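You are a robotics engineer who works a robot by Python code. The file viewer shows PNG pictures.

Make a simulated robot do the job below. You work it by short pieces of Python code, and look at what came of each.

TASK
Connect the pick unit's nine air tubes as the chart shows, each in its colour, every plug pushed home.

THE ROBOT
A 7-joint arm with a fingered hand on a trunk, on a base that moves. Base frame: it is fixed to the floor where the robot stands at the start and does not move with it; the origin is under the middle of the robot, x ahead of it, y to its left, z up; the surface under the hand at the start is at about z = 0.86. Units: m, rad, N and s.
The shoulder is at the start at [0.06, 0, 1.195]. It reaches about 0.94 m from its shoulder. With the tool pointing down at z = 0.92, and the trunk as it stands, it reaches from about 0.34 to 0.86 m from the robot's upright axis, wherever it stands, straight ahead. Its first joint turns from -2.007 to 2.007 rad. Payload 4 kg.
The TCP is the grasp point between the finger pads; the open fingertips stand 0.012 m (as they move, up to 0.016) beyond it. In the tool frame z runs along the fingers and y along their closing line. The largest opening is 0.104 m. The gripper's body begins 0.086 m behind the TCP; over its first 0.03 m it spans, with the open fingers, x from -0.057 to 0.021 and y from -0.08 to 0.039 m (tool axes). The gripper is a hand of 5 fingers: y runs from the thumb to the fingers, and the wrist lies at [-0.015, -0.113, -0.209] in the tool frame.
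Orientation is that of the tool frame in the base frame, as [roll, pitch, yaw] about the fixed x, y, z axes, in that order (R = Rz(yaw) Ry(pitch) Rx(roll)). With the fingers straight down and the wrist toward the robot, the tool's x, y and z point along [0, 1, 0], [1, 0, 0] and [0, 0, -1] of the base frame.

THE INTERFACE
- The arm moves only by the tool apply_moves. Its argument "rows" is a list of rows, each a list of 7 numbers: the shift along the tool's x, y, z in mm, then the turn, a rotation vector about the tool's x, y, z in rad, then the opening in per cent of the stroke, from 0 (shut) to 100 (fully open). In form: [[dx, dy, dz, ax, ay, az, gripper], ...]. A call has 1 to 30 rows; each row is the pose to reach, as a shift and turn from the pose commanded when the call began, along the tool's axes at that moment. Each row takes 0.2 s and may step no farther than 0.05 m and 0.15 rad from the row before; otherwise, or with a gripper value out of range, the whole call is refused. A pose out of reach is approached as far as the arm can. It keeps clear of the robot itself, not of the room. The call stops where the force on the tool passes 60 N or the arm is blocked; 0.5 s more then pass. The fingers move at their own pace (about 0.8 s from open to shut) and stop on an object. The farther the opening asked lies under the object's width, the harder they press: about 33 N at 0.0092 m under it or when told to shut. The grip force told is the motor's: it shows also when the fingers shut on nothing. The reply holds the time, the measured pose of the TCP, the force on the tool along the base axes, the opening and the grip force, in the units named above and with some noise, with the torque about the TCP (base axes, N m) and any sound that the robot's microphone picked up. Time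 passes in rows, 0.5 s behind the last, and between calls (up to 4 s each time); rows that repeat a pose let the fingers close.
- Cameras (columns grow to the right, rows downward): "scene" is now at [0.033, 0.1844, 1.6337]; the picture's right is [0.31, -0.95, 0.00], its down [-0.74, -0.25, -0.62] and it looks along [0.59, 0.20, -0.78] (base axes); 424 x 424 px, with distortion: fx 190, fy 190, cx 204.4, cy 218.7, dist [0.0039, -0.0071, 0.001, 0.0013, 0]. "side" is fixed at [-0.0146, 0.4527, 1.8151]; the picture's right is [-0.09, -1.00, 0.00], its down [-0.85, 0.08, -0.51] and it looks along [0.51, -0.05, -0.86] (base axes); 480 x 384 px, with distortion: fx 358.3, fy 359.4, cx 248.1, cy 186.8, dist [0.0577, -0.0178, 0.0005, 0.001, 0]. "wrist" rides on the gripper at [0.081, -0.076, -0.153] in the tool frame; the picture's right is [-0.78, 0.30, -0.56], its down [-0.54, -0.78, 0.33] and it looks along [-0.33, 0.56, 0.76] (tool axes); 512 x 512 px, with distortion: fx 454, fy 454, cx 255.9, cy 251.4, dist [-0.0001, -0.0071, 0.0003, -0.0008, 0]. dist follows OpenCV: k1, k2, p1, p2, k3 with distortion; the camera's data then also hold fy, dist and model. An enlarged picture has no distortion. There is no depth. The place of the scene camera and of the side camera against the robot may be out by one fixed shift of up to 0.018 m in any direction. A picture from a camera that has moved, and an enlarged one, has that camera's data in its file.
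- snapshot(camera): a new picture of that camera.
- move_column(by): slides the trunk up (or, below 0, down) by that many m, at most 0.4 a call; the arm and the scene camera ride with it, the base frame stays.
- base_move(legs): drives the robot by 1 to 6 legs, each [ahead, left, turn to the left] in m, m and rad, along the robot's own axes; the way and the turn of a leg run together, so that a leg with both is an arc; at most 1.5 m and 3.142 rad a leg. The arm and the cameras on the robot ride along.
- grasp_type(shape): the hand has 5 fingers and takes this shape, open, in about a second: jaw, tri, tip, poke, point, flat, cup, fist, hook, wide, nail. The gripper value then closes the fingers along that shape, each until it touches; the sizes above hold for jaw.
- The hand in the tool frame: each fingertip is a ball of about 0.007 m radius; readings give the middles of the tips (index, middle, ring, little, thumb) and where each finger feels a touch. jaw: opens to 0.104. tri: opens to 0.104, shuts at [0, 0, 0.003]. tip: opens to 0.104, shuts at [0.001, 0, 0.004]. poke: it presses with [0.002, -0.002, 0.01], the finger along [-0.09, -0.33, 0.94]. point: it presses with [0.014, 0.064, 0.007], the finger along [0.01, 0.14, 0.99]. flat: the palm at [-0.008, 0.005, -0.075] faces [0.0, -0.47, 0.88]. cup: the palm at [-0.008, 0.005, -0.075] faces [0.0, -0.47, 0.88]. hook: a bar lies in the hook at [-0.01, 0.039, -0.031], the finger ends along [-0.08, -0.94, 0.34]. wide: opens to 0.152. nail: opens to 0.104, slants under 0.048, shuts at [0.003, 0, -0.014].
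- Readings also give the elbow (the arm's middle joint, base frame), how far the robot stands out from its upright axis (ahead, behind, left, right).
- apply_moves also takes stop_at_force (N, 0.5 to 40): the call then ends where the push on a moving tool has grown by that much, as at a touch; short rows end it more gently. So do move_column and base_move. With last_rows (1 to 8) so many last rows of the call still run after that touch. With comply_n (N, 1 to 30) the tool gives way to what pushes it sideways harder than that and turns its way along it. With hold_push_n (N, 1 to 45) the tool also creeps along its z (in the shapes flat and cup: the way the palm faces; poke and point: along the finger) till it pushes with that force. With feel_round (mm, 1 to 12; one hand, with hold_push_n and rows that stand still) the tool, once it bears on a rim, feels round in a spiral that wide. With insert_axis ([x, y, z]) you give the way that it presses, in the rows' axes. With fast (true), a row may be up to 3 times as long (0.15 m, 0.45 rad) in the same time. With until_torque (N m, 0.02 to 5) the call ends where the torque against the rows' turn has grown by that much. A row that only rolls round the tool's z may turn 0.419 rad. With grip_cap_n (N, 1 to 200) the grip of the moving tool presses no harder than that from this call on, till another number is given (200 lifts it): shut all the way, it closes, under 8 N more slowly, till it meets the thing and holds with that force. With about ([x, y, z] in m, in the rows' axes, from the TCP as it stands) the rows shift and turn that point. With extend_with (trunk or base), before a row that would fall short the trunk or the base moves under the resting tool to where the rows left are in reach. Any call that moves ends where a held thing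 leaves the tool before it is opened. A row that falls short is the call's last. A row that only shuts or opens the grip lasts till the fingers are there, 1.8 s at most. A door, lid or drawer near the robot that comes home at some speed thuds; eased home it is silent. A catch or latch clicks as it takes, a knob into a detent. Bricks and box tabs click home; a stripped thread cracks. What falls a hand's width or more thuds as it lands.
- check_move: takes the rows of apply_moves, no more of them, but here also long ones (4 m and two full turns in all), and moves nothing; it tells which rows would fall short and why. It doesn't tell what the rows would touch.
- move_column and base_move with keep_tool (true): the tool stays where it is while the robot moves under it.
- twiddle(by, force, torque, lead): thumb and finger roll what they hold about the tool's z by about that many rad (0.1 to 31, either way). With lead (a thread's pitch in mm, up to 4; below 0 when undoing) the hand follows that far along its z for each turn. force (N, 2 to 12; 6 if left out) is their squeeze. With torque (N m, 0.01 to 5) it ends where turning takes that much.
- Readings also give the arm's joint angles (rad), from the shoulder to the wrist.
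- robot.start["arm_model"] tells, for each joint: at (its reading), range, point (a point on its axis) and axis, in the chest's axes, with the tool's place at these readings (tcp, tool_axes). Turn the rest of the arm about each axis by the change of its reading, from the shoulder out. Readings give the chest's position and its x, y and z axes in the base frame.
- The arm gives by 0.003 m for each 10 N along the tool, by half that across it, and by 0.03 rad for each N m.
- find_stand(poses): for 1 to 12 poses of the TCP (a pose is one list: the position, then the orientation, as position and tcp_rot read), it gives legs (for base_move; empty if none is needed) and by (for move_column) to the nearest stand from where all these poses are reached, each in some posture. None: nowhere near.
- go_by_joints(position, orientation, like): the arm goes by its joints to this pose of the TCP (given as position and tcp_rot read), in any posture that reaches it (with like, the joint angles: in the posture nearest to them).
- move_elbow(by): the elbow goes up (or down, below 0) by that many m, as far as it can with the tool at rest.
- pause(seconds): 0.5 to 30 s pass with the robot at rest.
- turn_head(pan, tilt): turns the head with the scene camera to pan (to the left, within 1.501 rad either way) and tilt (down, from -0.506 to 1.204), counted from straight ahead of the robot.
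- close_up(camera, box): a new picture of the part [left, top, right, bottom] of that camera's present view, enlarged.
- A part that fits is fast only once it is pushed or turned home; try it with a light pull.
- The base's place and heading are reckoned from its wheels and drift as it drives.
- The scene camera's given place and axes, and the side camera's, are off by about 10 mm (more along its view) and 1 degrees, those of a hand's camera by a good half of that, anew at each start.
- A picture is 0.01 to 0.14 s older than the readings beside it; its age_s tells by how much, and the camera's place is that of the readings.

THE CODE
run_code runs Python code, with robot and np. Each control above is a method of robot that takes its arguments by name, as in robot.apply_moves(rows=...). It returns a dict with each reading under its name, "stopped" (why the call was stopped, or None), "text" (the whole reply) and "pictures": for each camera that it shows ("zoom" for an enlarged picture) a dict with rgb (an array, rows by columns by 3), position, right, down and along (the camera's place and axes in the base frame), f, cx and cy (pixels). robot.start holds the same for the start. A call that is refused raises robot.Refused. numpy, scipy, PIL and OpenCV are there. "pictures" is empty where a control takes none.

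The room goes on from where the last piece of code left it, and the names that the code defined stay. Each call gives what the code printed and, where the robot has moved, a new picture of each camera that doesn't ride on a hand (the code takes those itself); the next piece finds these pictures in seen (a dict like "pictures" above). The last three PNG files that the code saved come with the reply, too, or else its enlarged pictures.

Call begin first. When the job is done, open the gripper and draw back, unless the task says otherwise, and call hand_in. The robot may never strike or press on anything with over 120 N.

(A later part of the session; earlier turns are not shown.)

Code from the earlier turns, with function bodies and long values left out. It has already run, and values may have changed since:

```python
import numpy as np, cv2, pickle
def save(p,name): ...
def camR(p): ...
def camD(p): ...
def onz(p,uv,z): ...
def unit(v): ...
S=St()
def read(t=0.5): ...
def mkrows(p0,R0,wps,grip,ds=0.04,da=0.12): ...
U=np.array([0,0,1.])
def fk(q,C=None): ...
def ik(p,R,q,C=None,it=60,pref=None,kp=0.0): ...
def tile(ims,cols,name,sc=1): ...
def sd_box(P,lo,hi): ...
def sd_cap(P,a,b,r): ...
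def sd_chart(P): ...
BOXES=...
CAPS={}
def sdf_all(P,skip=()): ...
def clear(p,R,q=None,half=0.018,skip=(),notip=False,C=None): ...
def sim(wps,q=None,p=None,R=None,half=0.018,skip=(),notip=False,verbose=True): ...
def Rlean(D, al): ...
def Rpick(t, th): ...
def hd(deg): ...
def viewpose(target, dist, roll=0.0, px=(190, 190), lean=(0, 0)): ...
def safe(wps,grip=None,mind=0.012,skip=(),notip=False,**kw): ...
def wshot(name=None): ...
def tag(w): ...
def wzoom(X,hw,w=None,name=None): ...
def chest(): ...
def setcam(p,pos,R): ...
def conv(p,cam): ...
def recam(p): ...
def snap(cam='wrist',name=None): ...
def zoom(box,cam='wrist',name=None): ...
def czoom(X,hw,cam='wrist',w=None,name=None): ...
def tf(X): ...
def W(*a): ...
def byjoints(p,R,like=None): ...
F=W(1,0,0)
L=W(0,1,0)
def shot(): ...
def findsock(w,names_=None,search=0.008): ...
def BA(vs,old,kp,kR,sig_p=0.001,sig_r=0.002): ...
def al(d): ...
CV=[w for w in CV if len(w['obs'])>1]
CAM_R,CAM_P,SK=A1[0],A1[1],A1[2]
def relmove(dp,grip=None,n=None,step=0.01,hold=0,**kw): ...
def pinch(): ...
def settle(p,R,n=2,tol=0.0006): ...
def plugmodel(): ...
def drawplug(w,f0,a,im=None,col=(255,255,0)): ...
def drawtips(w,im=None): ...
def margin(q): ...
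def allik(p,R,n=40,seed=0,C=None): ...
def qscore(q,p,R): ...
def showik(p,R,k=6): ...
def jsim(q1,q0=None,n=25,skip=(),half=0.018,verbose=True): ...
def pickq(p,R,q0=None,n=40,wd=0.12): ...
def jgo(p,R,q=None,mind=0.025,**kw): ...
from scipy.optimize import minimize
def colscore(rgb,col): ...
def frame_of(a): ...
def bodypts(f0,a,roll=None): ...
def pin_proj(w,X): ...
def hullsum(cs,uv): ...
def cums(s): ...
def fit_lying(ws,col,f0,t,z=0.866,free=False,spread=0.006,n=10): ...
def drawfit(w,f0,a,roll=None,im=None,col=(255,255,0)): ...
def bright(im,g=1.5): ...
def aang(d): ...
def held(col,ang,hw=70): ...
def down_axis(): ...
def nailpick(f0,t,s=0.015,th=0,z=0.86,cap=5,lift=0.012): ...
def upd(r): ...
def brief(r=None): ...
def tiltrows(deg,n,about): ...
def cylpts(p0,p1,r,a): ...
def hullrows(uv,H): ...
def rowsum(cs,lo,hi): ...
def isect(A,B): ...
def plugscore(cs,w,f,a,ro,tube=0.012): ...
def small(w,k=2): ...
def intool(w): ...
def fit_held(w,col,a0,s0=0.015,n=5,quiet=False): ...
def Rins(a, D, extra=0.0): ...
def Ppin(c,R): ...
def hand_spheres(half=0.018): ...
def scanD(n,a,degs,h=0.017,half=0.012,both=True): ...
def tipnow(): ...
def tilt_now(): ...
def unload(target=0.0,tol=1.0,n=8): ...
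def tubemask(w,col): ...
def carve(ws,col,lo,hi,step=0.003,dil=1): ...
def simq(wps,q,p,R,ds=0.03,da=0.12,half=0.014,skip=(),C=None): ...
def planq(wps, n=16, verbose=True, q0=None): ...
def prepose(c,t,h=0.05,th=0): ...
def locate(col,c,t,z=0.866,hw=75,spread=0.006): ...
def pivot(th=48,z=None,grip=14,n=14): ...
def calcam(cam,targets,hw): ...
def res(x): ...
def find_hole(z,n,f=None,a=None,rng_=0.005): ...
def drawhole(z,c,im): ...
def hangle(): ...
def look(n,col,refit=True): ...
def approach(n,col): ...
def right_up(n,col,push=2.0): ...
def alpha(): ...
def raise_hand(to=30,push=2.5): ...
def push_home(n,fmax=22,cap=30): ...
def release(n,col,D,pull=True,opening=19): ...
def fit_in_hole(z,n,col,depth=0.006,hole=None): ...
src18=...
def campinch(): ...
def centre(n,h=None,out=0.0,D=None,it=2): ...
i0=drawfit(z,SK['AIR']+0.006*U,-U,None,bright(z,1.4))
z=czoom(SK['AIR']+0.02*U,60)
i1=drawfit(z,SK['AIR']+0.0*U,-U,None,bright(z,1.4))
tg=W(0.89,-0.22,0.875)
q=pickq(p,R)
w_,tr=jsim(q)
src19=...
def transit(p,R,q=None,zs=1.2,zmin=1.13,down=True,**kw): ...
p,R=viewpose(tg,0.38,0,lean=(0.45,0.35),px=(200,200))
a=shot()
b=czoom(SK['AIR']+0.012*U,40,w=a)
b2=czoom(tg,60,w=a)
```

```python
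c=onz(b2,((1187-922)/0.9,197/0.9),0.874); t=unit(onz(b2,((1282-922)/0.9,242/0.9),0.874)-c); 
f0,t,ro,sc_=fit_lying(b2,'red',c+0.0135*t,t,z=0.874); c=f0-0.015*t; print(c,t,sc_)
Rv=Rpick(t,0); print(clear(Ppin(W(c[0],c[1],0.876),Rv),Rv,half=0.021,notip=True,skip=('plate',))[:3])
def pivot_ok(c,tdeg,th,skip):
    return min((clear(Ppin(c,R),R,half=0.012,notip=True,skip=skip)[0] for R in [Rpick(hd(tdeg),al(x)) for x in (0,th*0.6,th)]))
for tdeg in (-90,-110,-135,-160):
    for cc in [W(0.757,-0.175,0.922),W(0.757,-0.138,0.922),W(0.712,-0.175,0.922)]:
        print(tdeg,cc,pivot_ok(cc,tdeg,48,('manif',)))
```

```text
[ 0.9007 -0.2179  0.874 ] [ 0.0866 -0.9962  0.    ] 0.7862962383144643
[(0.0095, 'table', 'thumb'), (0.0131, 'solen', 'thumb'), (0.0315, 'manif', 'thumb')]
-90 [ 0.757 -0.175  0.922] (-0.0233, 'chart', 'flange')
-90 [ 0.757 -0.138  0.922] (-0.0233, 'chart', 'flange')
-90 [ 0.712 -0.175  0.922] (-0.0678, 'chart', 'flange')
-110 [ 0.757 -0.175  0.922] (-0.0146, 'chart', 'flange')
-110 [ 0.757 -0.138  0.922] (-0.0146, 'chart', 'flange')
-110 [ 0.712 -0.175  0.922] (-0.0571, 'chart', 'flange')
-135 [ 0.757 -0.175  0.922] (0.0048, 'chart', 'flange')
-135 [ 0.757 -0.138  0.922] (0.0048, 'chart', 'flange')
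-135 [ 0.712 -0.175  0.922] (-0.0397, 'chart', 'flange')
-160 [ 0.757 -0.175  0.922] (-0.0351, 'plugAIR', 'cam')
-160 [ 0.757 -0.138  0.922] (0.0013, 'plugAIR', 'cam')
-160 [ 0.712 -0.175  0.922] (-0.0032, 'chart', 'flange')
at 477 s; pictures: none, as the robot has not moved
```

```python
def ortho(w,z,lo,hi,res=0.0005,grid=0.02):
    fs=np.arange(hi[0],lo[0],-res); ls=np.arange(hi[1],lo[1],-res); Fg,Lg=np.meshgrid(fs,ls,indexing='ij')
    P_=np.c_[Fg.ravel(),Lg.ravel(),np.full(Fg.size,z)]; Xc=(P_-w['position'])@camR(w); x,y=Xc[:,0]/Xc[:,2],Xc[:,1]/Xc[:,2]
    k=camD(w); r2=x*x+y*y; m=1+k[0]*r2+k[1]*r2*r2; xd=x*m+2*k[2]*x*y+k[3]*(r2+2*x*x); yd=y*m+k[2]*(r2+2*y*y)+2*k[3]*x*y
    u=(xd*w['f']+w['cx']).reshape(Fg.shape).astype(np.float32); v=(yd*w.get('fy',w['f'])+w['cy']).reshape(Fg.shape).astype(np.float32)
    im=cv2.remap(w['rgb'],u,v,cv2.INTER_CUBIC)
    if grid:
        ov=im.copy()
        for f_ in np.arange(np.ceil(lo[0]/grid)*grid,hi[0],grid):
            yy=int(round((hi[0]-f_)/res)); cv2.line(ov,(0,yy),(im.shape[1],yy),(0,255,0),1); cv2.putText(im,'%.2f'%f_,(1,yy-2),0,0.35,(255,255,0),1,cv2.LINE_AA)
        for l_ in np.arange(np.ceil(lo[1]/grid)*grid,hi[1],grid):
            xx=int(round((hi[1]-l_)/res)); cv2.line(ov,(xx,0),(xx,im.shape[0]),(0,255,0),1); cv2.putText(im,'%.2f'%l_,(xx+1,10),0,0.33,(255,255,0),1,cv2.LINE_AA)
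        im=cv2.addWeighted(im,0.8,ov,0.2,0)
    return im
for w in CV: recam(w)
tile([ortho(CV[3],0.914,(0.68,-0.24),(0.85,-0.01)),ortho(CV[4],0.914,(0.68,-0.45),(0.85,-0.22)),ortho(CV[1],0.914,(0.68,-0.02),(0.85,0.21))],3,'a.png')
```

```text
at 477 s; pictures: a.png
```

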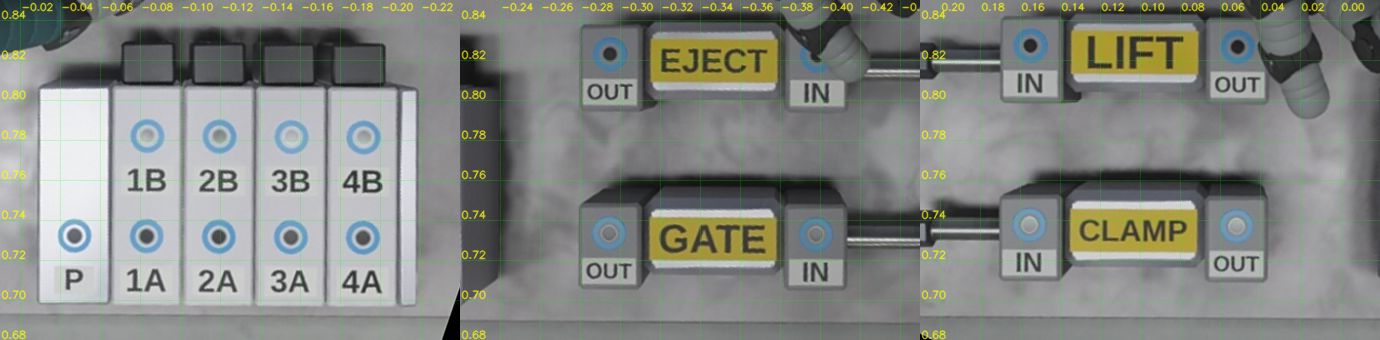

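```python
BOXES['manif']=((0.698,-0.218,0.85),(0.807,-0.0295,0.914)); BOXES['solen']=((0.80,-0.205,0.85),(0.83,-0.07,0.905))
pp,Rv=prepose(c,t); Re=Rpick(-L,al(22)); Ri=Rlean(hd(-45),al(42))
chain=[(pp,Rv),(Ppin(W(0.785,-0.2325,0.95),Re),Re),(Ppin(W(0.785,-0.2325,0.912),Re),Re),(Ppin(W(0.78,-0.16,1.0),Re),Re),(Ppin(SK['P']+0.06*U,Ri),Ri),(Ppin(SK['P']+0.02*U,Ri),Ri)]
q=planq(chain); print(clear(*chain[2],half=0.012,notip=True)[:3]); print(clear(*chain[-1],half=0.012,notip=True)[:3])
relmove(0*U,grip=25,n=1)
transit(pp,Rv,q,zs=1.12,zmin=1.05)
f0,t,sc_,i0=locate('red',c,t,z=0.874)
nailpick(f0,t,z=0.868); i1=held('red',0)
tile([i0,i1,snap()],3,'a.png',0.8)
```

```text
plan q [ 0.29  1.36 -0.18  1.61 -0.74 -0.6   0.41] -> [ 0.4   1.45 -0.02  1.66 -1.93 -0.97  1.01] margin 0.41 clear 0.024 s6 0.64
[(0.0036, 'manif', 'thumb'), (0.0096, 'chart', 'flange'), (0.0193, 'solen', 'idx')]
[(0.0037, 'manif', 'knuckle'), (0.0166, 'solen', 'knuckle'), (0.0421, 'airblk', 'palm')]
lying [ 0.9012 -0.2345  0.874 ] az -85.0 roll 59 score 0.91
STOPPED stopped in row 8: touch
t 492.4 p [ 0.9    -0.221   0.8635] F [-0.8  0.2  3.2] w 0.0094 gf 5.5 tips [4.4, 7.8, -14.1, 2.8, -16.7, -15.5] i[4, 6, -14] t[3, -11, -13]
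t 493.2 p [ 0.8999 -0.2219  0.8731] F [-0.2 -0.6  0.1] w 0.0076 gf 5.2 tips [3.7, 7.2, -13.2, 3.3, -14.4, -15.6] i[3, 2, -13] t[4, -10, -13]
held: angle 6.7 yaw 3.3 out 5.4 y -0.0 front 18.2 roll -27 score 0.48 tip [-25.9  -1.6  -5.6]
at 493 s; pictures: scene, side, a.png
```

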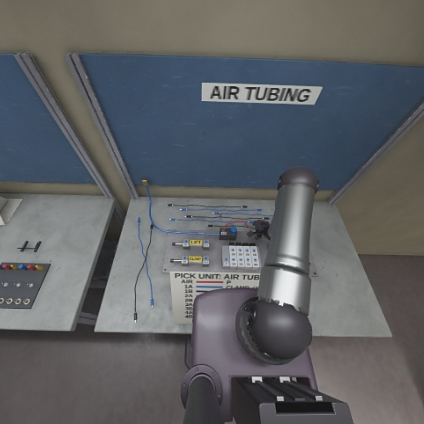

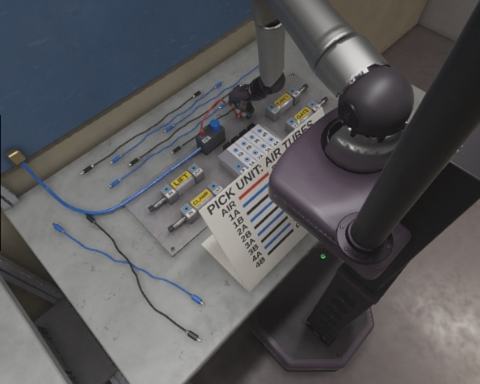

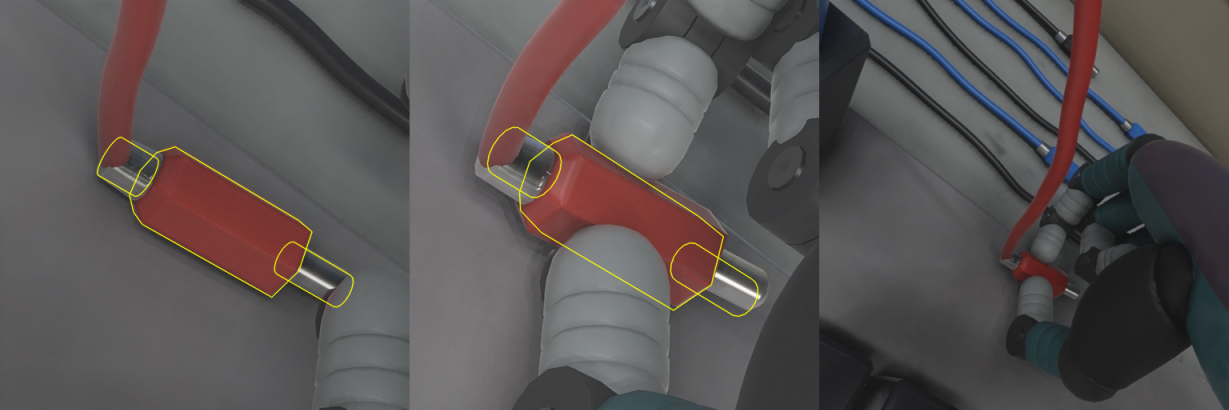

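```python
def colscore(rgb,col):
    im=cv2.GaussianBlur(rgb.astype(np.float32),(0,0),1.0); r,g,b=im[...,0],im[...,1],im[...,2]
    if col=='red': s=((r-np.maximum(g,b))/(r+8)-0.17)/0.08
    elif col=='blue': s=np.minimum(((b-r)/(b+8)-0.27)/0.10,((b-g)/(b+8)-0.14)/0.07)
    else:
        v=im.mean(2); bg=np.percentile(v,70); s=np.minimum((0.5*bg-v)/(0.1*bg),(0.25-(im.max(2)-im.min(2))/(im.max(2)+8))/0.08)
    return np.clip(s,-1,1)
i0=held('red',0)
ax=S.hf-0.0155*S.ha; print(ax)
pe=W(0.787,-0.2325,0.912)
safe([(Ppin(W(0.88,-0.225,0.94),Rv),Rv),(Ppin(pe+0.03*U,Re),Re)],ds=0.01,da=0.06,stop_at_force=3,mind=0.005)
settle(Ppin(pe+0.03*U,Re),Re); i1=held('red',0)
relmove(-0.012*U,step=0.004); brief()
for k in range(5):
    relmove(-0.0036*U,n=2,hold=1); print(pinch(),np.round(S.f,1),S.w)
    if S.f[2]>6: break
i2=held('red',30); brief()
tile([i0,i1,i2],3,'a.png',0.8)
```

```text
held: angle 7.3 yaw 3.3 out 5.0 y -0.2 front 18.3 roll 9 score 0.55 tip [-25.9  -1.7  -5.6]
[ 0.0014 -0.0033 -0.0091]
held: angle 2.1 yaw 4.4 out 4.0 y -0.5 front 16.3 roll -21 score 0.53 tip [-25.   -1.7  -8.8]
t 501.7 p [ 0.7886 -0.2397  0.918 ] F [-0.1  0.2  0.2] w 0.0066 gf 5.1 tips [3.7, 7.2, -13.2, 2.5, -14.6, -14.4] i[3, 3, -12] t[3, -10, -13]
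[ 0.7835 -0.2315  0.9262] [ 0.2 -0.5  1. ] 0.0066
[ 0.7858 -0.2329  0.9228] [-0.7 -0.2  1.4] 0.0067
[ 0.7856 -0.232   0.9185] [-0.2 -1.   2.1] 0.0069
[ 0.7849 -0.2324  0.9145] [-0.8  0.7  1.4] 0.007
[ 0.7853 -0.2316  0.9115] [0.1 0.  1.2] 0.007
held: angle 44.4 yaw -2.8 out -0.2 y -0.1 front 25.1 roll -21 score 0.32 tip [-23.3  -4.7  12.1]
t 505.7 p [ 0.7883 -0.2398  0.9001] F [0.1 0.  1.2] w 0.007 gf 4.9 tips [4.2, 8.5, -12.9, 2.5, -14.6, -14.4] i[0, 4, -12] t[2, -9, -12]
at 506 s; pictures: scene, side, a.png
```

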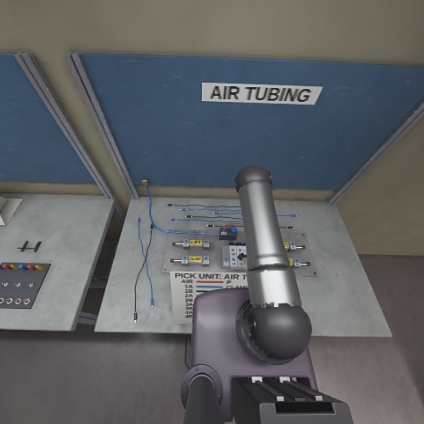

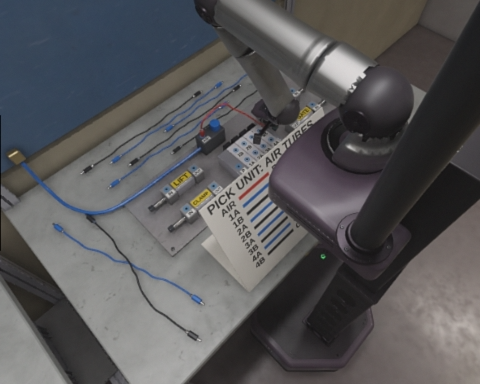

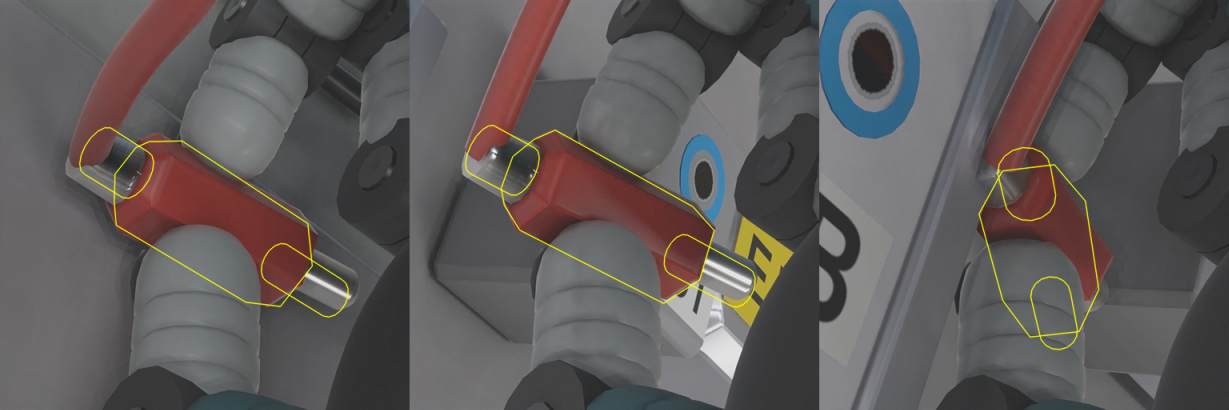

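```python
src20=r'''
def plugscore2(cs,w,f,a,ro,psi,Lt=0.02):
    H=cs.shape[0]
    B=hullrows(pin_proj(w,bodypts(f,a,ro)),H); Fe=hullrows(pin_proj(w,cylpts(f-0.0275*a,f-0.0342*a,0.00335,a)),H)
    e=f-0.0345*a; sc=w['f']/((e-w['position'])@w['along']); u=pin_proj(w,e[None])[0]; d=np.array([np.cos(psi),np.sin(psi)]); n=np.array([-d[1],d[0]]); r=0.0025*sc
    T=hullrows(np.array([u+n*r,u-n*r,u+0.7*r*(n-0.8*d),u+0.7*r*(-n-0.8*d),u-0.8*r*d,u+d*Lt*sc+n*r*1.05,u+d*Lt*sc-n*r*1.05]),H)
    if (f-w['position'])@a>0:
        BF=isect(B,Fe); BT=isect(B,T)
        return rowsum(cs,*B)-rowsum(cs,*BF)+rowsum(cs,*T)-rowsum(cs,*BT)+rowsum(cs,*isect(BF,T))
    Sp=hullrows(pin_proj(w,cylpts(f,f+0.012*a,0.0029,a)),H)
    return rowsum(cs,*B)-rowsum(cs,*isect(B,Sp))+rowsum(cs,*T)-rowsum(cs,*isect(B,T))
def fit_held(w,col,a0,s0=0.0155,n=5,quiet=False):
    tips=w.get('tips',S.tips); mid=(tips[0]+tips[4])/2; c0=mid+[0,0.0003,0]
    full=intool(w); wt=small(full); s=colscore(wt['rgb'],col); H,Wd=s.shape
    th=tips[4]; sc=wt['f']/np.linalg.norm(th-wt['position'])
    base=th+(np.array([0.0,-0.02,-0.004]) if th[2]<-0.008 else np.array([0.003,-0.01,-0.019]))
    u0,u1=[tuple(np.round(u).astype(int)) for u in pin_proj(wt,np.array([th,base]))]
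    for rad,val in ((0.0102,-0.35),(0.009,-0.1),(0.0078,0.0)):
        occ=np.zeros((H,Wd),np.uint8); cv2.line(occ,u0,u1,1,int(2*rad*sc)); s=np.where((occ>0)&(s<val),val,s)
        if col=='black' and rad<0.008: s=np.where(occ>0,0,s)
    cs=cums(s); A=sc**2*0.0135*0.027; ph0=np.arctan2(a0[2],-a0[0])
    def un(x):
        ph=ph0+x[0]*0.05; ya=x[1]*0.05; a=np.array([-np.cos(ph)*np.cos(ya),np.sin(ya),np.sin(ph)*np.cos(ya)])
        nrm=np.array([np.sin(ph),0,np.cos(ph)]); c=c0+nrm*x[2]*0.001+np.array([0,x[3]*0.001,0])
        f=c+a*(s0+x[4]*0.001); b,cc=frame_of(a); yv=unit(np.array([0,1,0.])-a*a[1])
        return f,a,np.arctan2(yv@cc,yv@b)+np.pi/6+x[5]*0.1,-2.0+x[6]*0.1
    def cost(x): return -plugscore2(cs,wt,*un(x))/A+0.003*x[3]**2+0.0007*x[1]**2+0.0003*x[2]**2+0.0003*x[5]**2+0.0003*x[4]**2
    rng=np.random.default_rng(0)
    st=sorted([np.r_[rng.normal(0,1,6)*[3.5,0.8,2,0.6,2,1.5]*(i>12),rng.uniform(-12,12)] for i in range(500)],key=cost)[:n]
    def opt(x,h=1.5): return minimize(cost,x,method='Nelder-Mead',options=dict(initial_simplex=np.vstack([x,x+np.eye(7)*h]),xatol=0.03,fatol=2e-4,maxfev=600))
    best=min((opt(x) for x in st),key=lambda r:r.fun); best=opt(best.x,0.7)
    f,a,ro,psi=un(best.x); x=best.x
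    if not quiet: print('held: angle %.1f yaw %.1f out %.1f y %.1f front %.1f roll %.0f score %.2f tip'%(np.degrees(ph0+x[0]*0.05),np.degrees(x[1]*0.05),x[2],x[3],s0*1000+x[4],np.degrees(x[5]*0.1),-best.fun),np.round((f+0.012*a)*1000,1))
    return f,a,ro,drawfit(full,f,a,ro,bright(w,1.3))
def held(col,ang,hw=75):
    z=czoom(pinch()-0.004*(S.R@aang(ang)),hw); z['tips']=S.tips.copy(); f,a,ro,im=fit_held(z,col,aang(ang)); S.hf,S.ha,S.hr=f,a,ro; S.hz=z
    return im
'''
open('lib20.py','w').write(src20); exec(src20)
i0=held('red',30)
relmove(0*U,n=1,hold=3,grip_cap_n=18)
relmove(0.035*U,step=0.007); brief(); i1=held('red',30)
tile([i0,i1,snap()],3,'a.png',0.8)
```

```text
held: angle 38.6 yaw 4.2 out -0.5 y -0.8 front 18.5 roll -8 score 0.59 tip [-20.7  -1.3   4.9]
t 508.3 p [ 0.7869 -0.2398  0.9351] F [ 0.   0.  -0.4] w 0.005 gf 18.1 tips [4.2, 8.5, -12.9, 2.8, -14.1, -15.0] i[2, 3, -11] t[2, -10, -13]
held: angle 31.2 yaw -2.6 out 0.1 y -1.2 front 15.4 roll -11 score 0.72 tip [-19.8  -4.9   0.3]
at 508 s; pictures: scene, side, a.png
```

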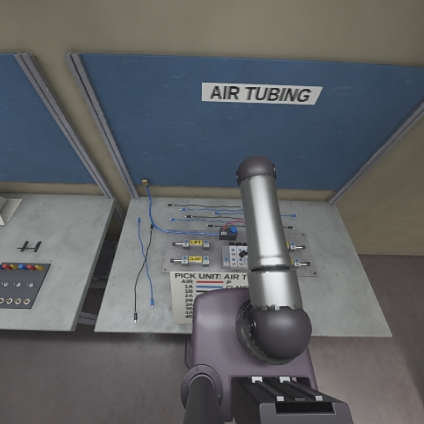

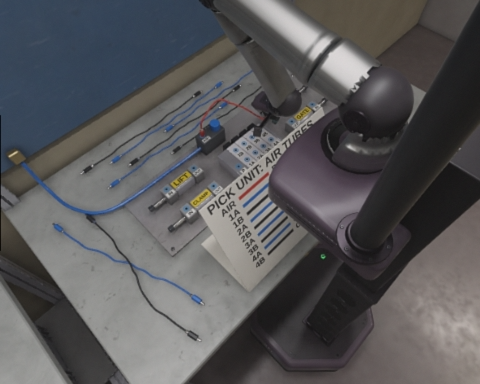

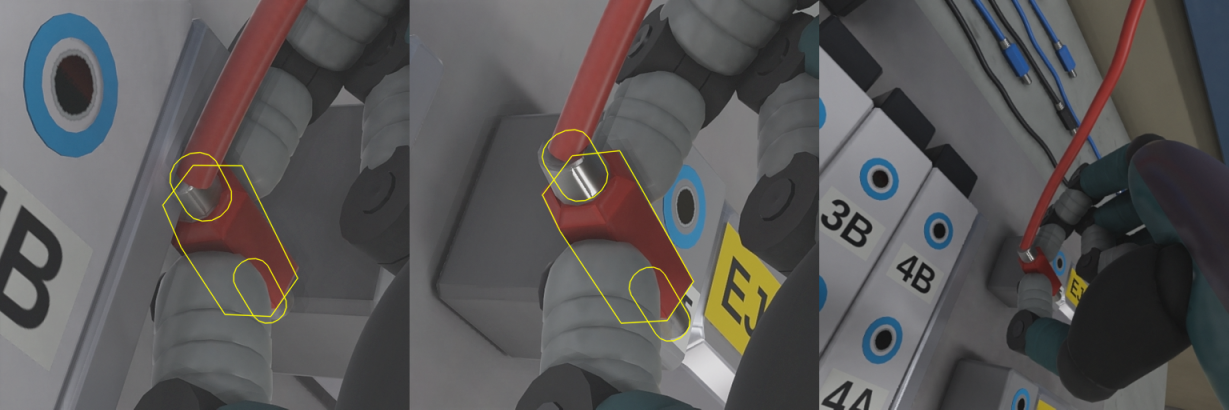

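```python
def inspose(n,Ddeg,alp,h=0.018):
    R=Rlean(hd(Ddeg),al(alp)); return SK[n]+h*U-R@(S.hf+0.012*S.ha),R
pa,Ri=inspose('P',-45,43)
Rm=Rlean(hd(-55),al(10))
wps=[(Ppin(W(0.785,-0.19,0.99),Rm),Rm),(pa+0.035*U+0.01*F-0.03*L,Ri),(pa,Ri)]
sim(wps)
safe(wps,ds=0.012,da=0.06,stop_at_force=3); settle(pa,Ri); brief(); print(S.q)
i0=held('red',30); print(tipnow(),tilt_now())
tile([i0,snap(),czoom(W(0.8,-0.05,0.97),50,'side')],3,'a.png',0.8)
```

```text
sim err 0.0000 margin 0.57 q [ 0.21  1.41 -0.2   1.72 -1.75 -1.14  0.97] [(0.0188, 'chart', 'flange'), (0.0267, 'manif', 'knuckle'), (0.0387, 'solen', 'knuckle'), (0.0509, 'knob', 'palm')]
t 520.0 p [ 0.7261 -0.0341  0.9448] F [-1.7 -0.4 -0.5] w 0.0027 gf 17.6 tips [4.0, 7.5, -11.7, 3.0, -14.4, -13.9] i[2, 2, -11] t[3, -9, -11]
[ 0.202  1.414 -0.213  1.716 -1.738 -1.155  0.969]
held: angle 30.3 yaw -3.5 out 0.1 y -0.3 front 15.6 roll -11 score 0.64 tip [-20.3  -5.2   1.2]
[ 0.7324 -0.0477  0.9302] [  9.6112 -14.5005]
at 520 s; pictures: scene, side, a.png
```

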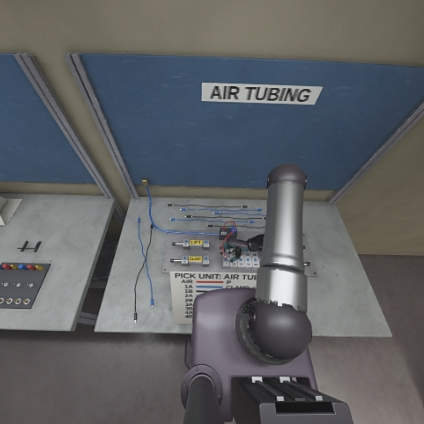

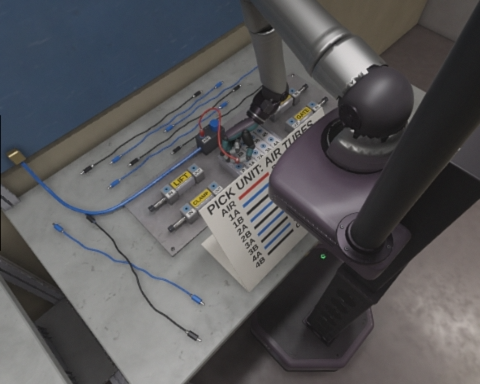

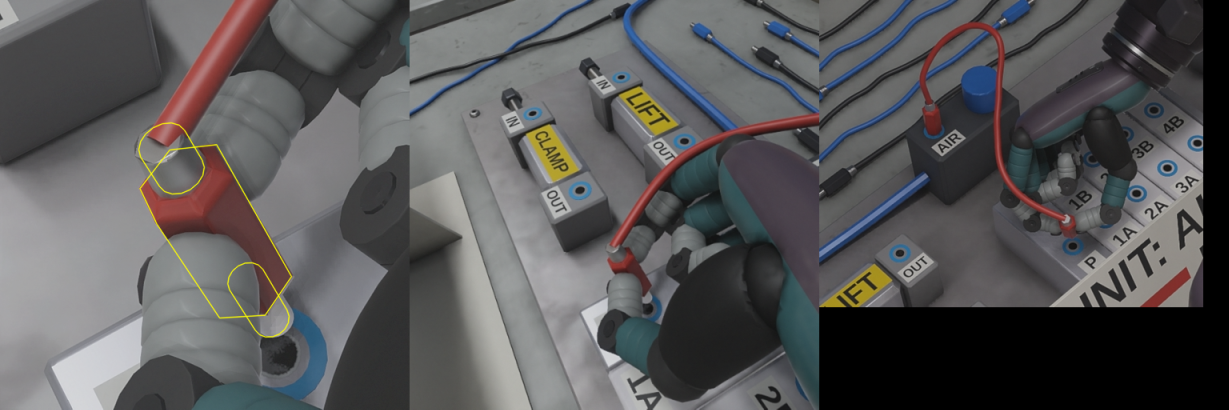

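```python
d,ims=approach('P','red')
ims=[ims[-1],czoom(SK['P']+0.015*U,16,'side')]
tile(ims,2,'a.png',0.9)
```

```text
held: angle 30.1 yaw -3.1 out 0.4 y -0.1 front 16.1 roll -11 score 0.58 tip [-20.6  -4.7   1.6]
  hole off [-0.4  0.3] score 0.48 tip->hole [  0.    0.2 -15.4] tilt [ 10.1 -14.4]
held: angle 29.7 yaw -3.1 out 0.4 y -0.0 front 16.2 roll -12 score 0.58 tip [-20.8  -4.7   1.5]
  hole off [0.2 0.1] score 0.60 tip->hole [ 1.3 -0.9 -7.7] tilt [ 10.4 -14.6]
held: angle 29.9 yaw -3.0 out 0.5 y 0.2 front 16.6 roll -12 score 0.59 tip [-21.   -4.5   1.9]
  hole off [ 0.8 -0.9] score 0.52 tip->hole [-0.2  1.2 -2.8] tilt [ 10.2 -14.5]
STOPPED stopped in row 8: touch
t 524.5 p [ 0.7267 -0.0335  0.928 ] F [-0.3  1.   0. ] w 0.0027 gf 18.0 tips [4.0, 7.5, -11.7, 4.0, -13.7, -14.4] i[3, 3, -12] t[3, -9, -12]
held: angle 31.3 yaw -3.8 out 0.4 y -0.0 front 17.0 roll -10 score 0.56 tip [-20.5  -4.8   2.3]
  hole off [ 0.6 -0.1] score 0.56 tip->hole [ 0.1 -0.9  1.5] tilt [  8.6 -14. ]
at 525 s; pictures: scene, side, a.png
```

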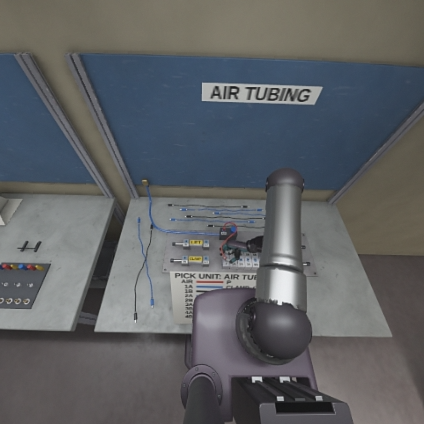

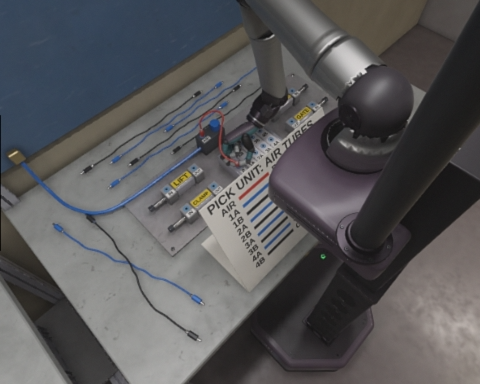

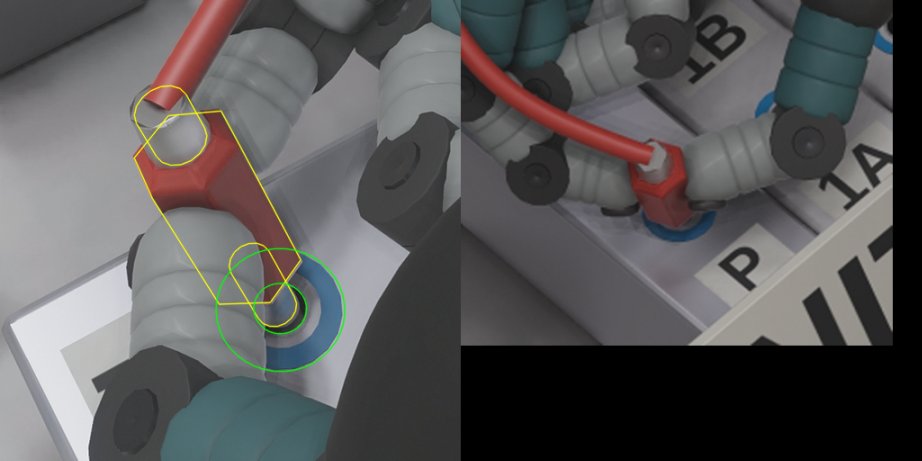

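```python
relmove(0*U,n=1,hold=2,grip_cap_n=8)
d,i0=right_up('P','red')
relmove(-0.008*U,step=0.001,stop_at_force=3.5); brief(); print(pinch()-SK['P'],campinch()-SK['P'])
d,i1=look('P','red')
tile([i0,i1,czoom(SK['P']+0.015*U,16,'side')],3,'a.png',0.8)
```

```text
t 528.2 p [ 0.7304 -0.0382  0.929 ] F [-2.2  4.   2.5] w 0.002 gf 8.3 tips [4.3, 6.4, -12.1, 4.7, -14.6, -14.3] i[2, 4, -10] t[3, -10, -10]
held: angle 44.3 yaw -2.3 out -0.1 y 0.3 front 16.8 roll -7 score 0.53 tip [-16.2  -4.7   6.8]
  hole off [0.4 0.4] score 0.33 tip->hole [0.5 0.1 0.7] tilt [ 0.3 -3.3]
STOPPED stopped in row 7: touch
t 530.2 p [ 0.7307 -0.0396  0.9251] F [-2.   1.2 -0.1] w 0.002 gf 8.3 tips [4.3, 6.4, -12.1, 4.7, -14.6, -14.3] i[2, 2, -10] t[3, -10, -10]
[-0.0007  0.0009  0.0236] [-0.002   0.0013  0.0245]
held: angle 44.9 yaw -2.8 out 0.1 y 0.3 front 16.8 roll -6 score 0.52 tip [-15.8  -4.9   7.2]
  hole off [-1.2  0.4] score 0.30 tip->hole [0.8 0.3 4.3] tilt [-0.6 -3.2]
at 530 s; pictures: scene, side, a.png
```

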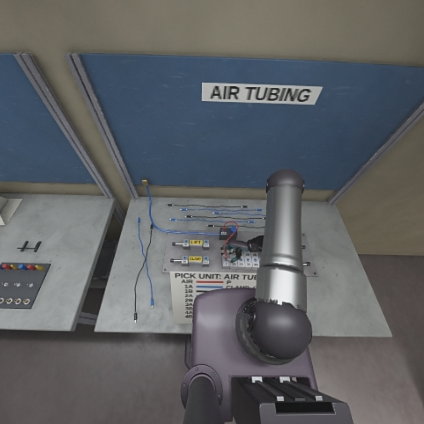

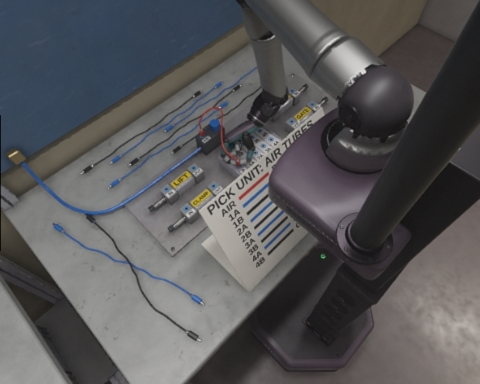

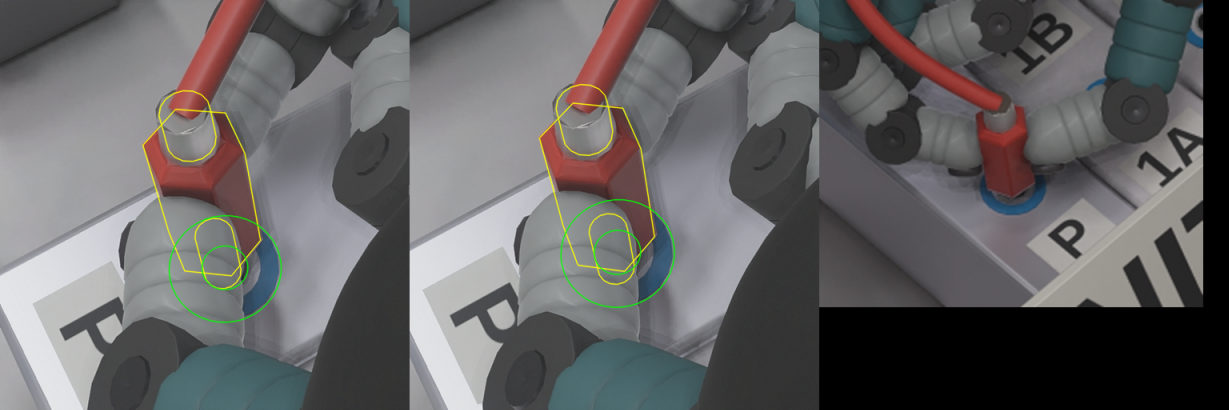

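```python
src21=r'''
def finish(n,col,Ddeg,to=28,regrip=True):
    D=hd(Ddeg)
    relmove(0*U,n=1,hold=1,grip_cap_n=6)
    raise_hand(to,push=2.0); brief()
    centre(n,None,0.0005,D); 
    for k in range(5):
        if S.f[2]>3.5: break
        relmove(-0.0012*U,n=1,hold=2)
    brief(); hgt=(pinch()-SK[n])[2]; print('height %.1f'%(hgt*1000))
    if regrip:
        relmove(0*U,grip=16,n=1,hold=1); read()
        centre(n,0.0215,0.0005,D)
        z=czoom(SK[n]+0.02*U,60); S.i_open=drawfit(z,SK[n]+0.006*U,-U,None,bright(z,1.4))
        relmove(0*U,grip=0,n=1,hold=5,grip_cap_n=6); brief()
    ok=push_home(n,fmax=19,cap=25); brief()
    return ok
'''
open('lib21.py','w').write(src21); exec(src21)
ok=finish('P','red',-45)
tile([S.i_open,czoom(SK['P']+0.015*U,16,'side')],2,'a.png',0.8)
```

```text
t 532.9 p [ 0.7331 -0.0425  0.9235] F [-2.2  1.6  2.8] w 0.0022 gf 6.0 tips [5.2, 7.1, -12.2, 4.2, -15.3, -14.1] i[4, 4, -10] t[4, -10, -11]
centre: last corr [0.  0.1 0. ]
t 534.3 p [ 0.7347 -0.0436  0.9238] F [-2.6  0.6  3.7] w 0.0022 gf 6.0 tips [5.4, 6.3, -10.3, 4.2, -15.3, -14.1] i[4, 3, -11] t[4, -10, -10]
height 22.6
centre: last corr [1.4 1.3 0.2]
t 541.9 p [ 0.7297 -0.0437  0.9212] F [0.9 0.1 0.1] w 0.0085 gf 6.4 tips [3.7, 11.4, -13.7, 3.1, -13.0, -15.9] i[1, 5, -12] t[3, -7, -15]
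>> heard: snap
push [(21.0, 6.3), (19.2, 8.2), (19.0, 8.1), (18.8, 11.6), (16.6, 11.8), (15.6, 10.3), (15.4, 12.1), (13.5, 16.7)] snap
t 550.2 p [ 0.7323 -0.046   0.9123] F [ 0.5 -1.  16.7] w 0.0076 gf 24.7 tips [4.2, 9.7, -14.2, 4.3, -13.5, -16.2] i[0, 5, -9] t[2, -7, -10]
at 550 s; pictures: scene, side, a.png
```

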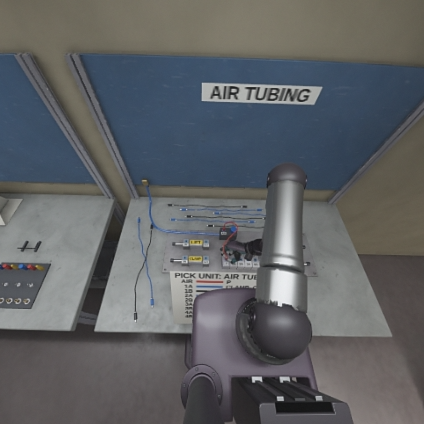

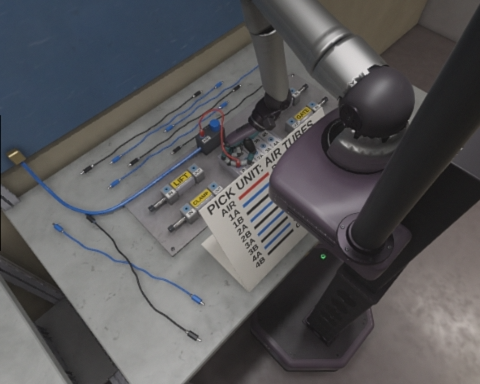

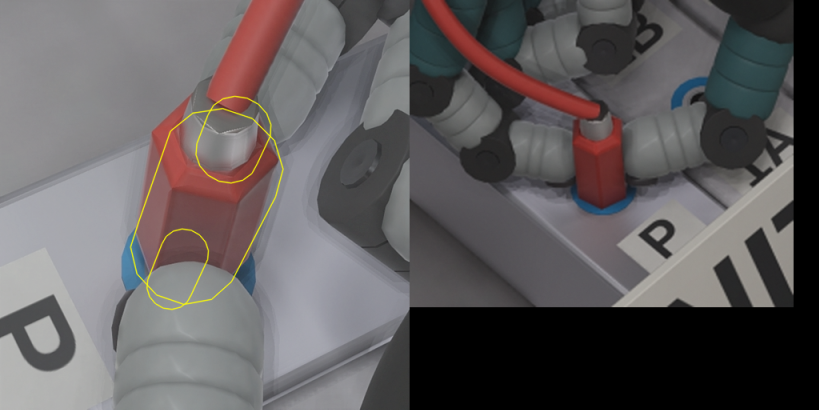

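```python
release('P','red',hd(-45)); brief()
safe([(W(0.8,-0.2,1.1),S.R),(W(0.78,-0.42,1.25),S.R)]); read()
sA=czoom(W(0.85,0.2,0.87),75,'scene'); sB=czoom(W(0.9,-0.2,0.87),75,'scene')
def survey(z,lo,hi,res=0.001,zz=0.866): return ortho(z,zz,lo,hi,res,0.05)
sA=czoom(W(0.85,0.0,0.87),112,'scene')
sD=czoom(W(0.85,0.1,0.87),150,'side')
save(survey(sA,(0.43,-0.6),(1.17,0.62)),'a.png')
```

```text
pull -2.7 N, rose 0.8 mm
t 565.0 p [ 0.7567 -0.0687  0.9855] F [-0.1 -1.1 -0.2] w 0.0201 gf 0.1 tips [2.4, 17.3, -13.7, 3.1, -18.0, -14.6]
at 569 s; pictures: scene, side, a.png
```

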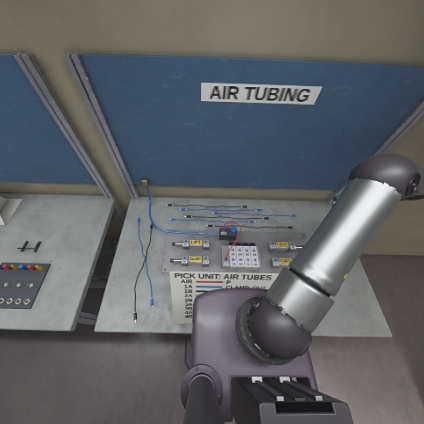

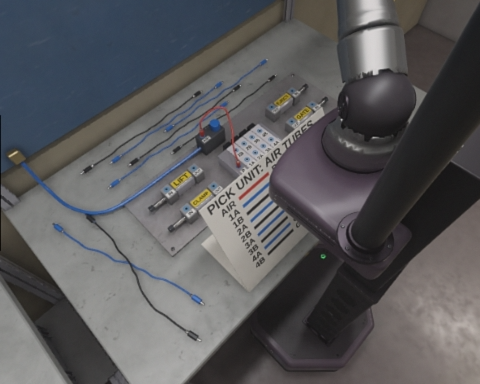

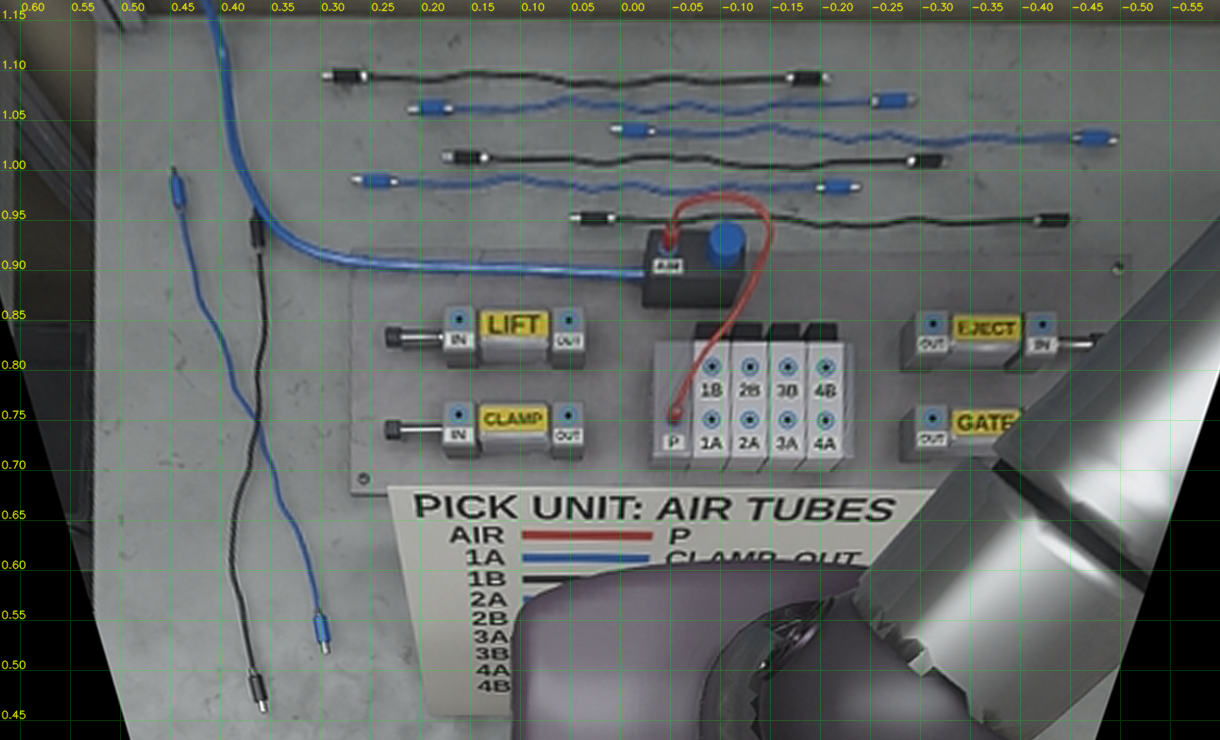

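```python
src22=r'''
def carve(ws,col,lo,hi,step=0.003,dil=1):
    g=np.stack(np.meshgrid(*[np.arange(a,b,step) for a,b in zip(lo,hi)],indexing='ij'),-1).reshape(-1,3)
    for w in ws:
        m=cv2.dilate((colscore(w['rgb'],col)>0.3).astype(np.uint8),np.ones((2*dil+1,2*dil+1),np.uint8)); w2=dict(w); w2['dist']=np.zeros(5); uv=np.round(pin_proj(w2,g)).astype(int)
        ok=(uv[:,0]>=0)&(uv[:,0]<m.shape[1])&(uv[:,1]>=0)&(uv[:,1]<m.shape[0]); g=g[ok]; uv=uv[ok]; g=g[m[uv[:,1],uv[:,0]]>0]
    return g
def two(X,hs=60,hc=45): return [czoom(X,hs,'side'),czoom(X,hc,'scene')]
'''
open('lib22.py','w').write(src22); exec(src22)
zz=two(W(0.81,-0.07,0.98),45,36)
g=carve(zz,'red',(0.7,-0.2,0.92),(0.95,0.05,1.12),0.002,0)
for f_ in np.arange(0.735,0.9,0.015):
    m=g[(abs(g[:,0]-f_)<0.002)]
    if len(m): print(round(f_,3),np.median(m,0),m[:,2].min().round(3),m[:,2].max().round(3))
tile(zz,2,'a.png')
```

```text
0.735 [ 0.734 -0.046  0.932] 0.92 0.966
0.75 [ 0.75  -0.054  0.948] 0.924 0.974
0.765 [ 0.766 -0.062  0.956] 0.928 0.994
0.78 [ 0.78  -0.074  0.97 ] 0.934 1.008
0.795 [ 0.796 -0.086  0.968] 0.934 1.008
0.81 [ 0.81  -0.098  0.977] 0.92 1.116
0.825 [ 0.826 -0.106  0.994] 0.948 1.096
0.84 [ 0.84  -0.112  1.012] 0.97 1.076
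0.855 [ 0.856 -0.062  1.044] 0.986 1.058
0.87 [ 0.87  -0.054  1.026] 0.956 1.036
0.885 [ 0.884 -0.044  0.992] 0.926 1.018
0.9 [ 0.9   -0.054  0.978] 0.92 0.992
at 569 s; pictures: a.png
```

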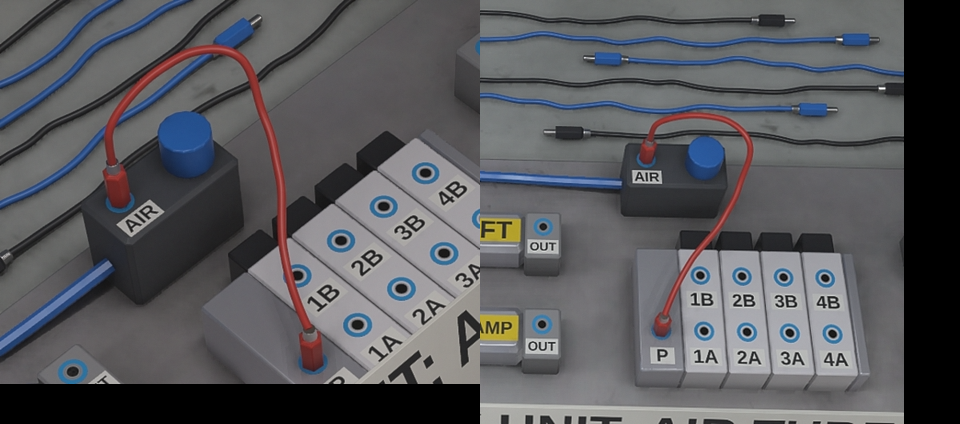

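```python
Rs=Rlean(hd(-75),al(38)); ps=Ppin(W(0.80,-0.16,0.95),Rs); pe=Ppin(W(0.805,-0.02,0.99),Rs)
relmove(0*U,grip=3,n=1,grip_cap_n=5)
safe([(ps+0.12*U-0.03*L,Rs),(ps,Rs)]); sim([(pe,Rs)])
safe([(pe,Rs)],ds=0.01,stop_at_force=2.5,mind=0.008); brief(); z0=czoom(W(0.81,-0.05,0.98),50,'side')
safe([(ps+0.03*U,Rs),(ps+0.2*U-0.15*L,Rs)],ds=0.02,mind=0.008); read(1)
zz=two(W(0.81,-0.05,0.98),45,36)
tile([z0]+zz,3,'a.png',0.8)
```

```text
sim err 0.0000 margin 0.73 q [ 0.2   1.26 -0.1   1.92 -1.18 -1.    0.91] [(0.0266, 'knob', 'knuckle'), (0.0277, 'manif', 'knuckle'), (0.0283, 'plugAIR', 'idx'), (0.0285, 'plugP', 'thumb')]
t 580.8 p [ 0.8051 -0.0152  0.9774] F [-0.8 -0.9 -0.6] w 0.0036 gf 0.0 tips [3.9, 7.3, -14.7, 2.7, -9.0, -15.0]
at 587 s; pictures: scene, side, a.png
```

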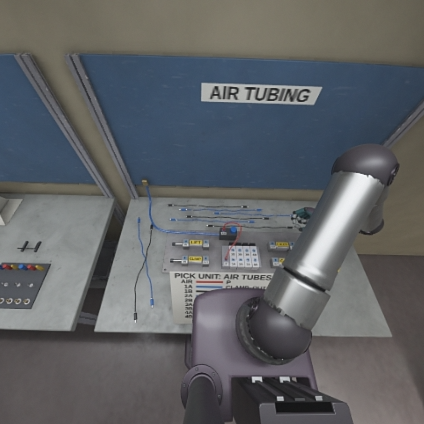

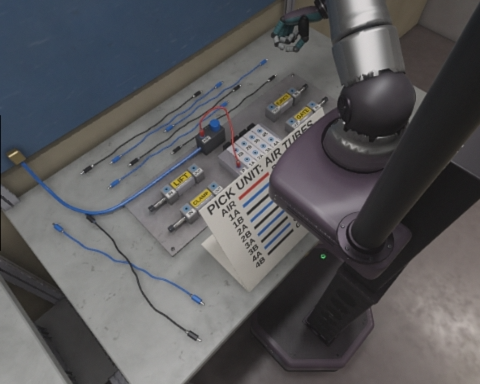

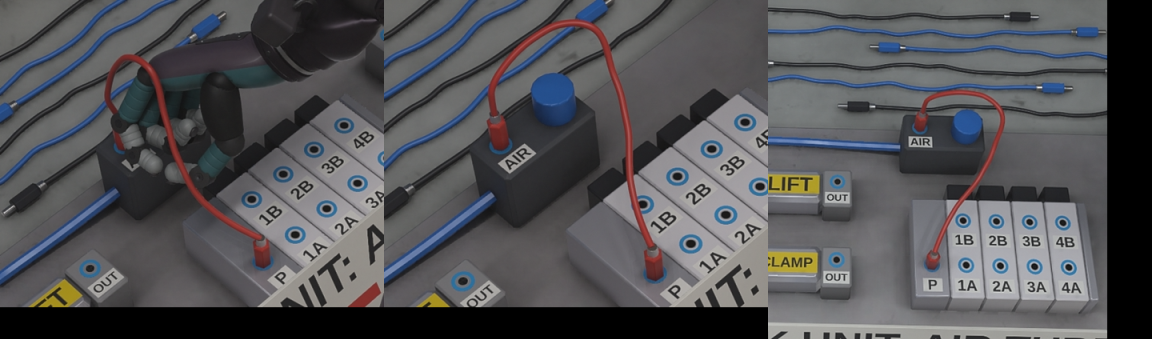

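```python
CAPS['red']=[((0.7325,-0.0475,0.95),(0.78,-0.074,0.97),0.003),((0.78,-0.074,0.97),(0.84,-0.112,1.01),0.003),((0.84,-0.112,1.01),(0.855,-0.07,1.04),0.003),((0.855,-0.07,1.04),(0.884,-0.04,0.98),0.003)]
SOFT=('red',)
_sdf=sdf_all
def sdf_all(P,skip=()): return _sdf(P,tuple(skip)+SOFT)
BOXES['table']=((0.42,-0.76,0.7),(1.16,0.53,0.86)); BOXES['plate']=((0.675,-0.51,0.85),(0.922,0.272,0.868))
c=W(0.54,0.298,0.866); t=hd(-168)
pp,Rv=prepose(c,t); R48=Rpick(t,al(48)); Ri=Rlean(hd(35),al(42))
chain=[(pp,Rv),(Ppin(c,R48),R48),(W(0.62,0.33,1.1),R48),(W(0.70,0.34,1.33),Rpick(hd(140),al(10))),(W(0.62,0.28,1.3),Ri),(W(0.72,0.24,1.1),Ri),(Ppin(SK['CLAMP_OUT']+0.03*U,Ri),Ri)]
q=planq(chain,n=30)
for p_,R_ in chain: print(clear(p_,R_,half=0.012,notip=True)[:2])
```

```text
no plan
[(0.0375, 'table', 'thumb'), (0.0563, 'chart', 'idx')]
[(-0.0012, 'table', 'thumb'), (0.0619, 'chart', 'idx')]
[(0.1086, 'chart', 'idx'), (0.2227, 'rodC', 'idx')]
[(0.2626, 'chart', 'idx'), (0.2883, 'carriage', 'idx')]
[(0.1969, 'chart', 'thumb'), (0.2196, 'carriage', 'thumb')]
[(0.1216, 'chart', 'idx'), (0.1965, 'CLAMP', 'thumb')]
[(0.0168, 'CLAMP', 'knuckle'), (0.0204, 'LIFT', 'knuckle')]
at 587 s; pictures: none, as the robot has not moved
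```

```python
def fam(chain,n=24):
    for p_,R_ in chain:
        o=allik(p_,R_,n); s=''
        for sg in (1,-1):
            oo=[q for q in o if q[5]*sg>0]
            if oo: q=max(oo,key=lambda q:qscore(q,p_,R_)); s+=' %s'%np.round(q,2)
        print(np.round(p_,2),'d=%.2f'%np.linalg.norm(p_+R_@[-0.015,-0.113,-0.209]-chest()[0]-[0.06,0,0]),s)
fam(chain)
```

```text
[0.53 0.29 0.89] d=0.56  [-1.66  1.48 -0.32  1.28  0.19  1.04  2.74] [-1.04  1.58  0.62  1.28  2.17 -1.29  0.23]
[0.53 0.3  0.86] d=0.67  [-1.18  1.87 -0.04  0.56  0.18  1.72  2.17] [-1.33  1.91 -0.52  0.56 -2.45 -1.78 -1.12]
[0.62 0.33 1.1 ] d=0.65  [-1.1   1.38 -0.13  0.77  0.15  2.    2.07]
[0.7  0.34 1.33] d=0.63 
[0.62 0.28 1.3 ] d=0.53  [-0.38  0.8   0.58  1.43  0.42  1.47 -1.17] [-0.64  0.73  0.16  1.43 -2.49 -1.57  1.81]
[0.72 0.24 1.1 ] d=0.59  [-0.52  1.23  0.11  1.13  0.53  1.51 -1.57] [-0.57  1.23  0.03  1.13 -2.54 -1.53  1.53]
[0.73 0.05 0.93] d=0.59  [-0.28  1.53 -0.05  1.14  0.45  1.38 -1.97] [-0.57  1.62 -0.52  1.14 -2.2  -1.57  0.94]
at 587 s; pictures: none, as the robot has not moved
```

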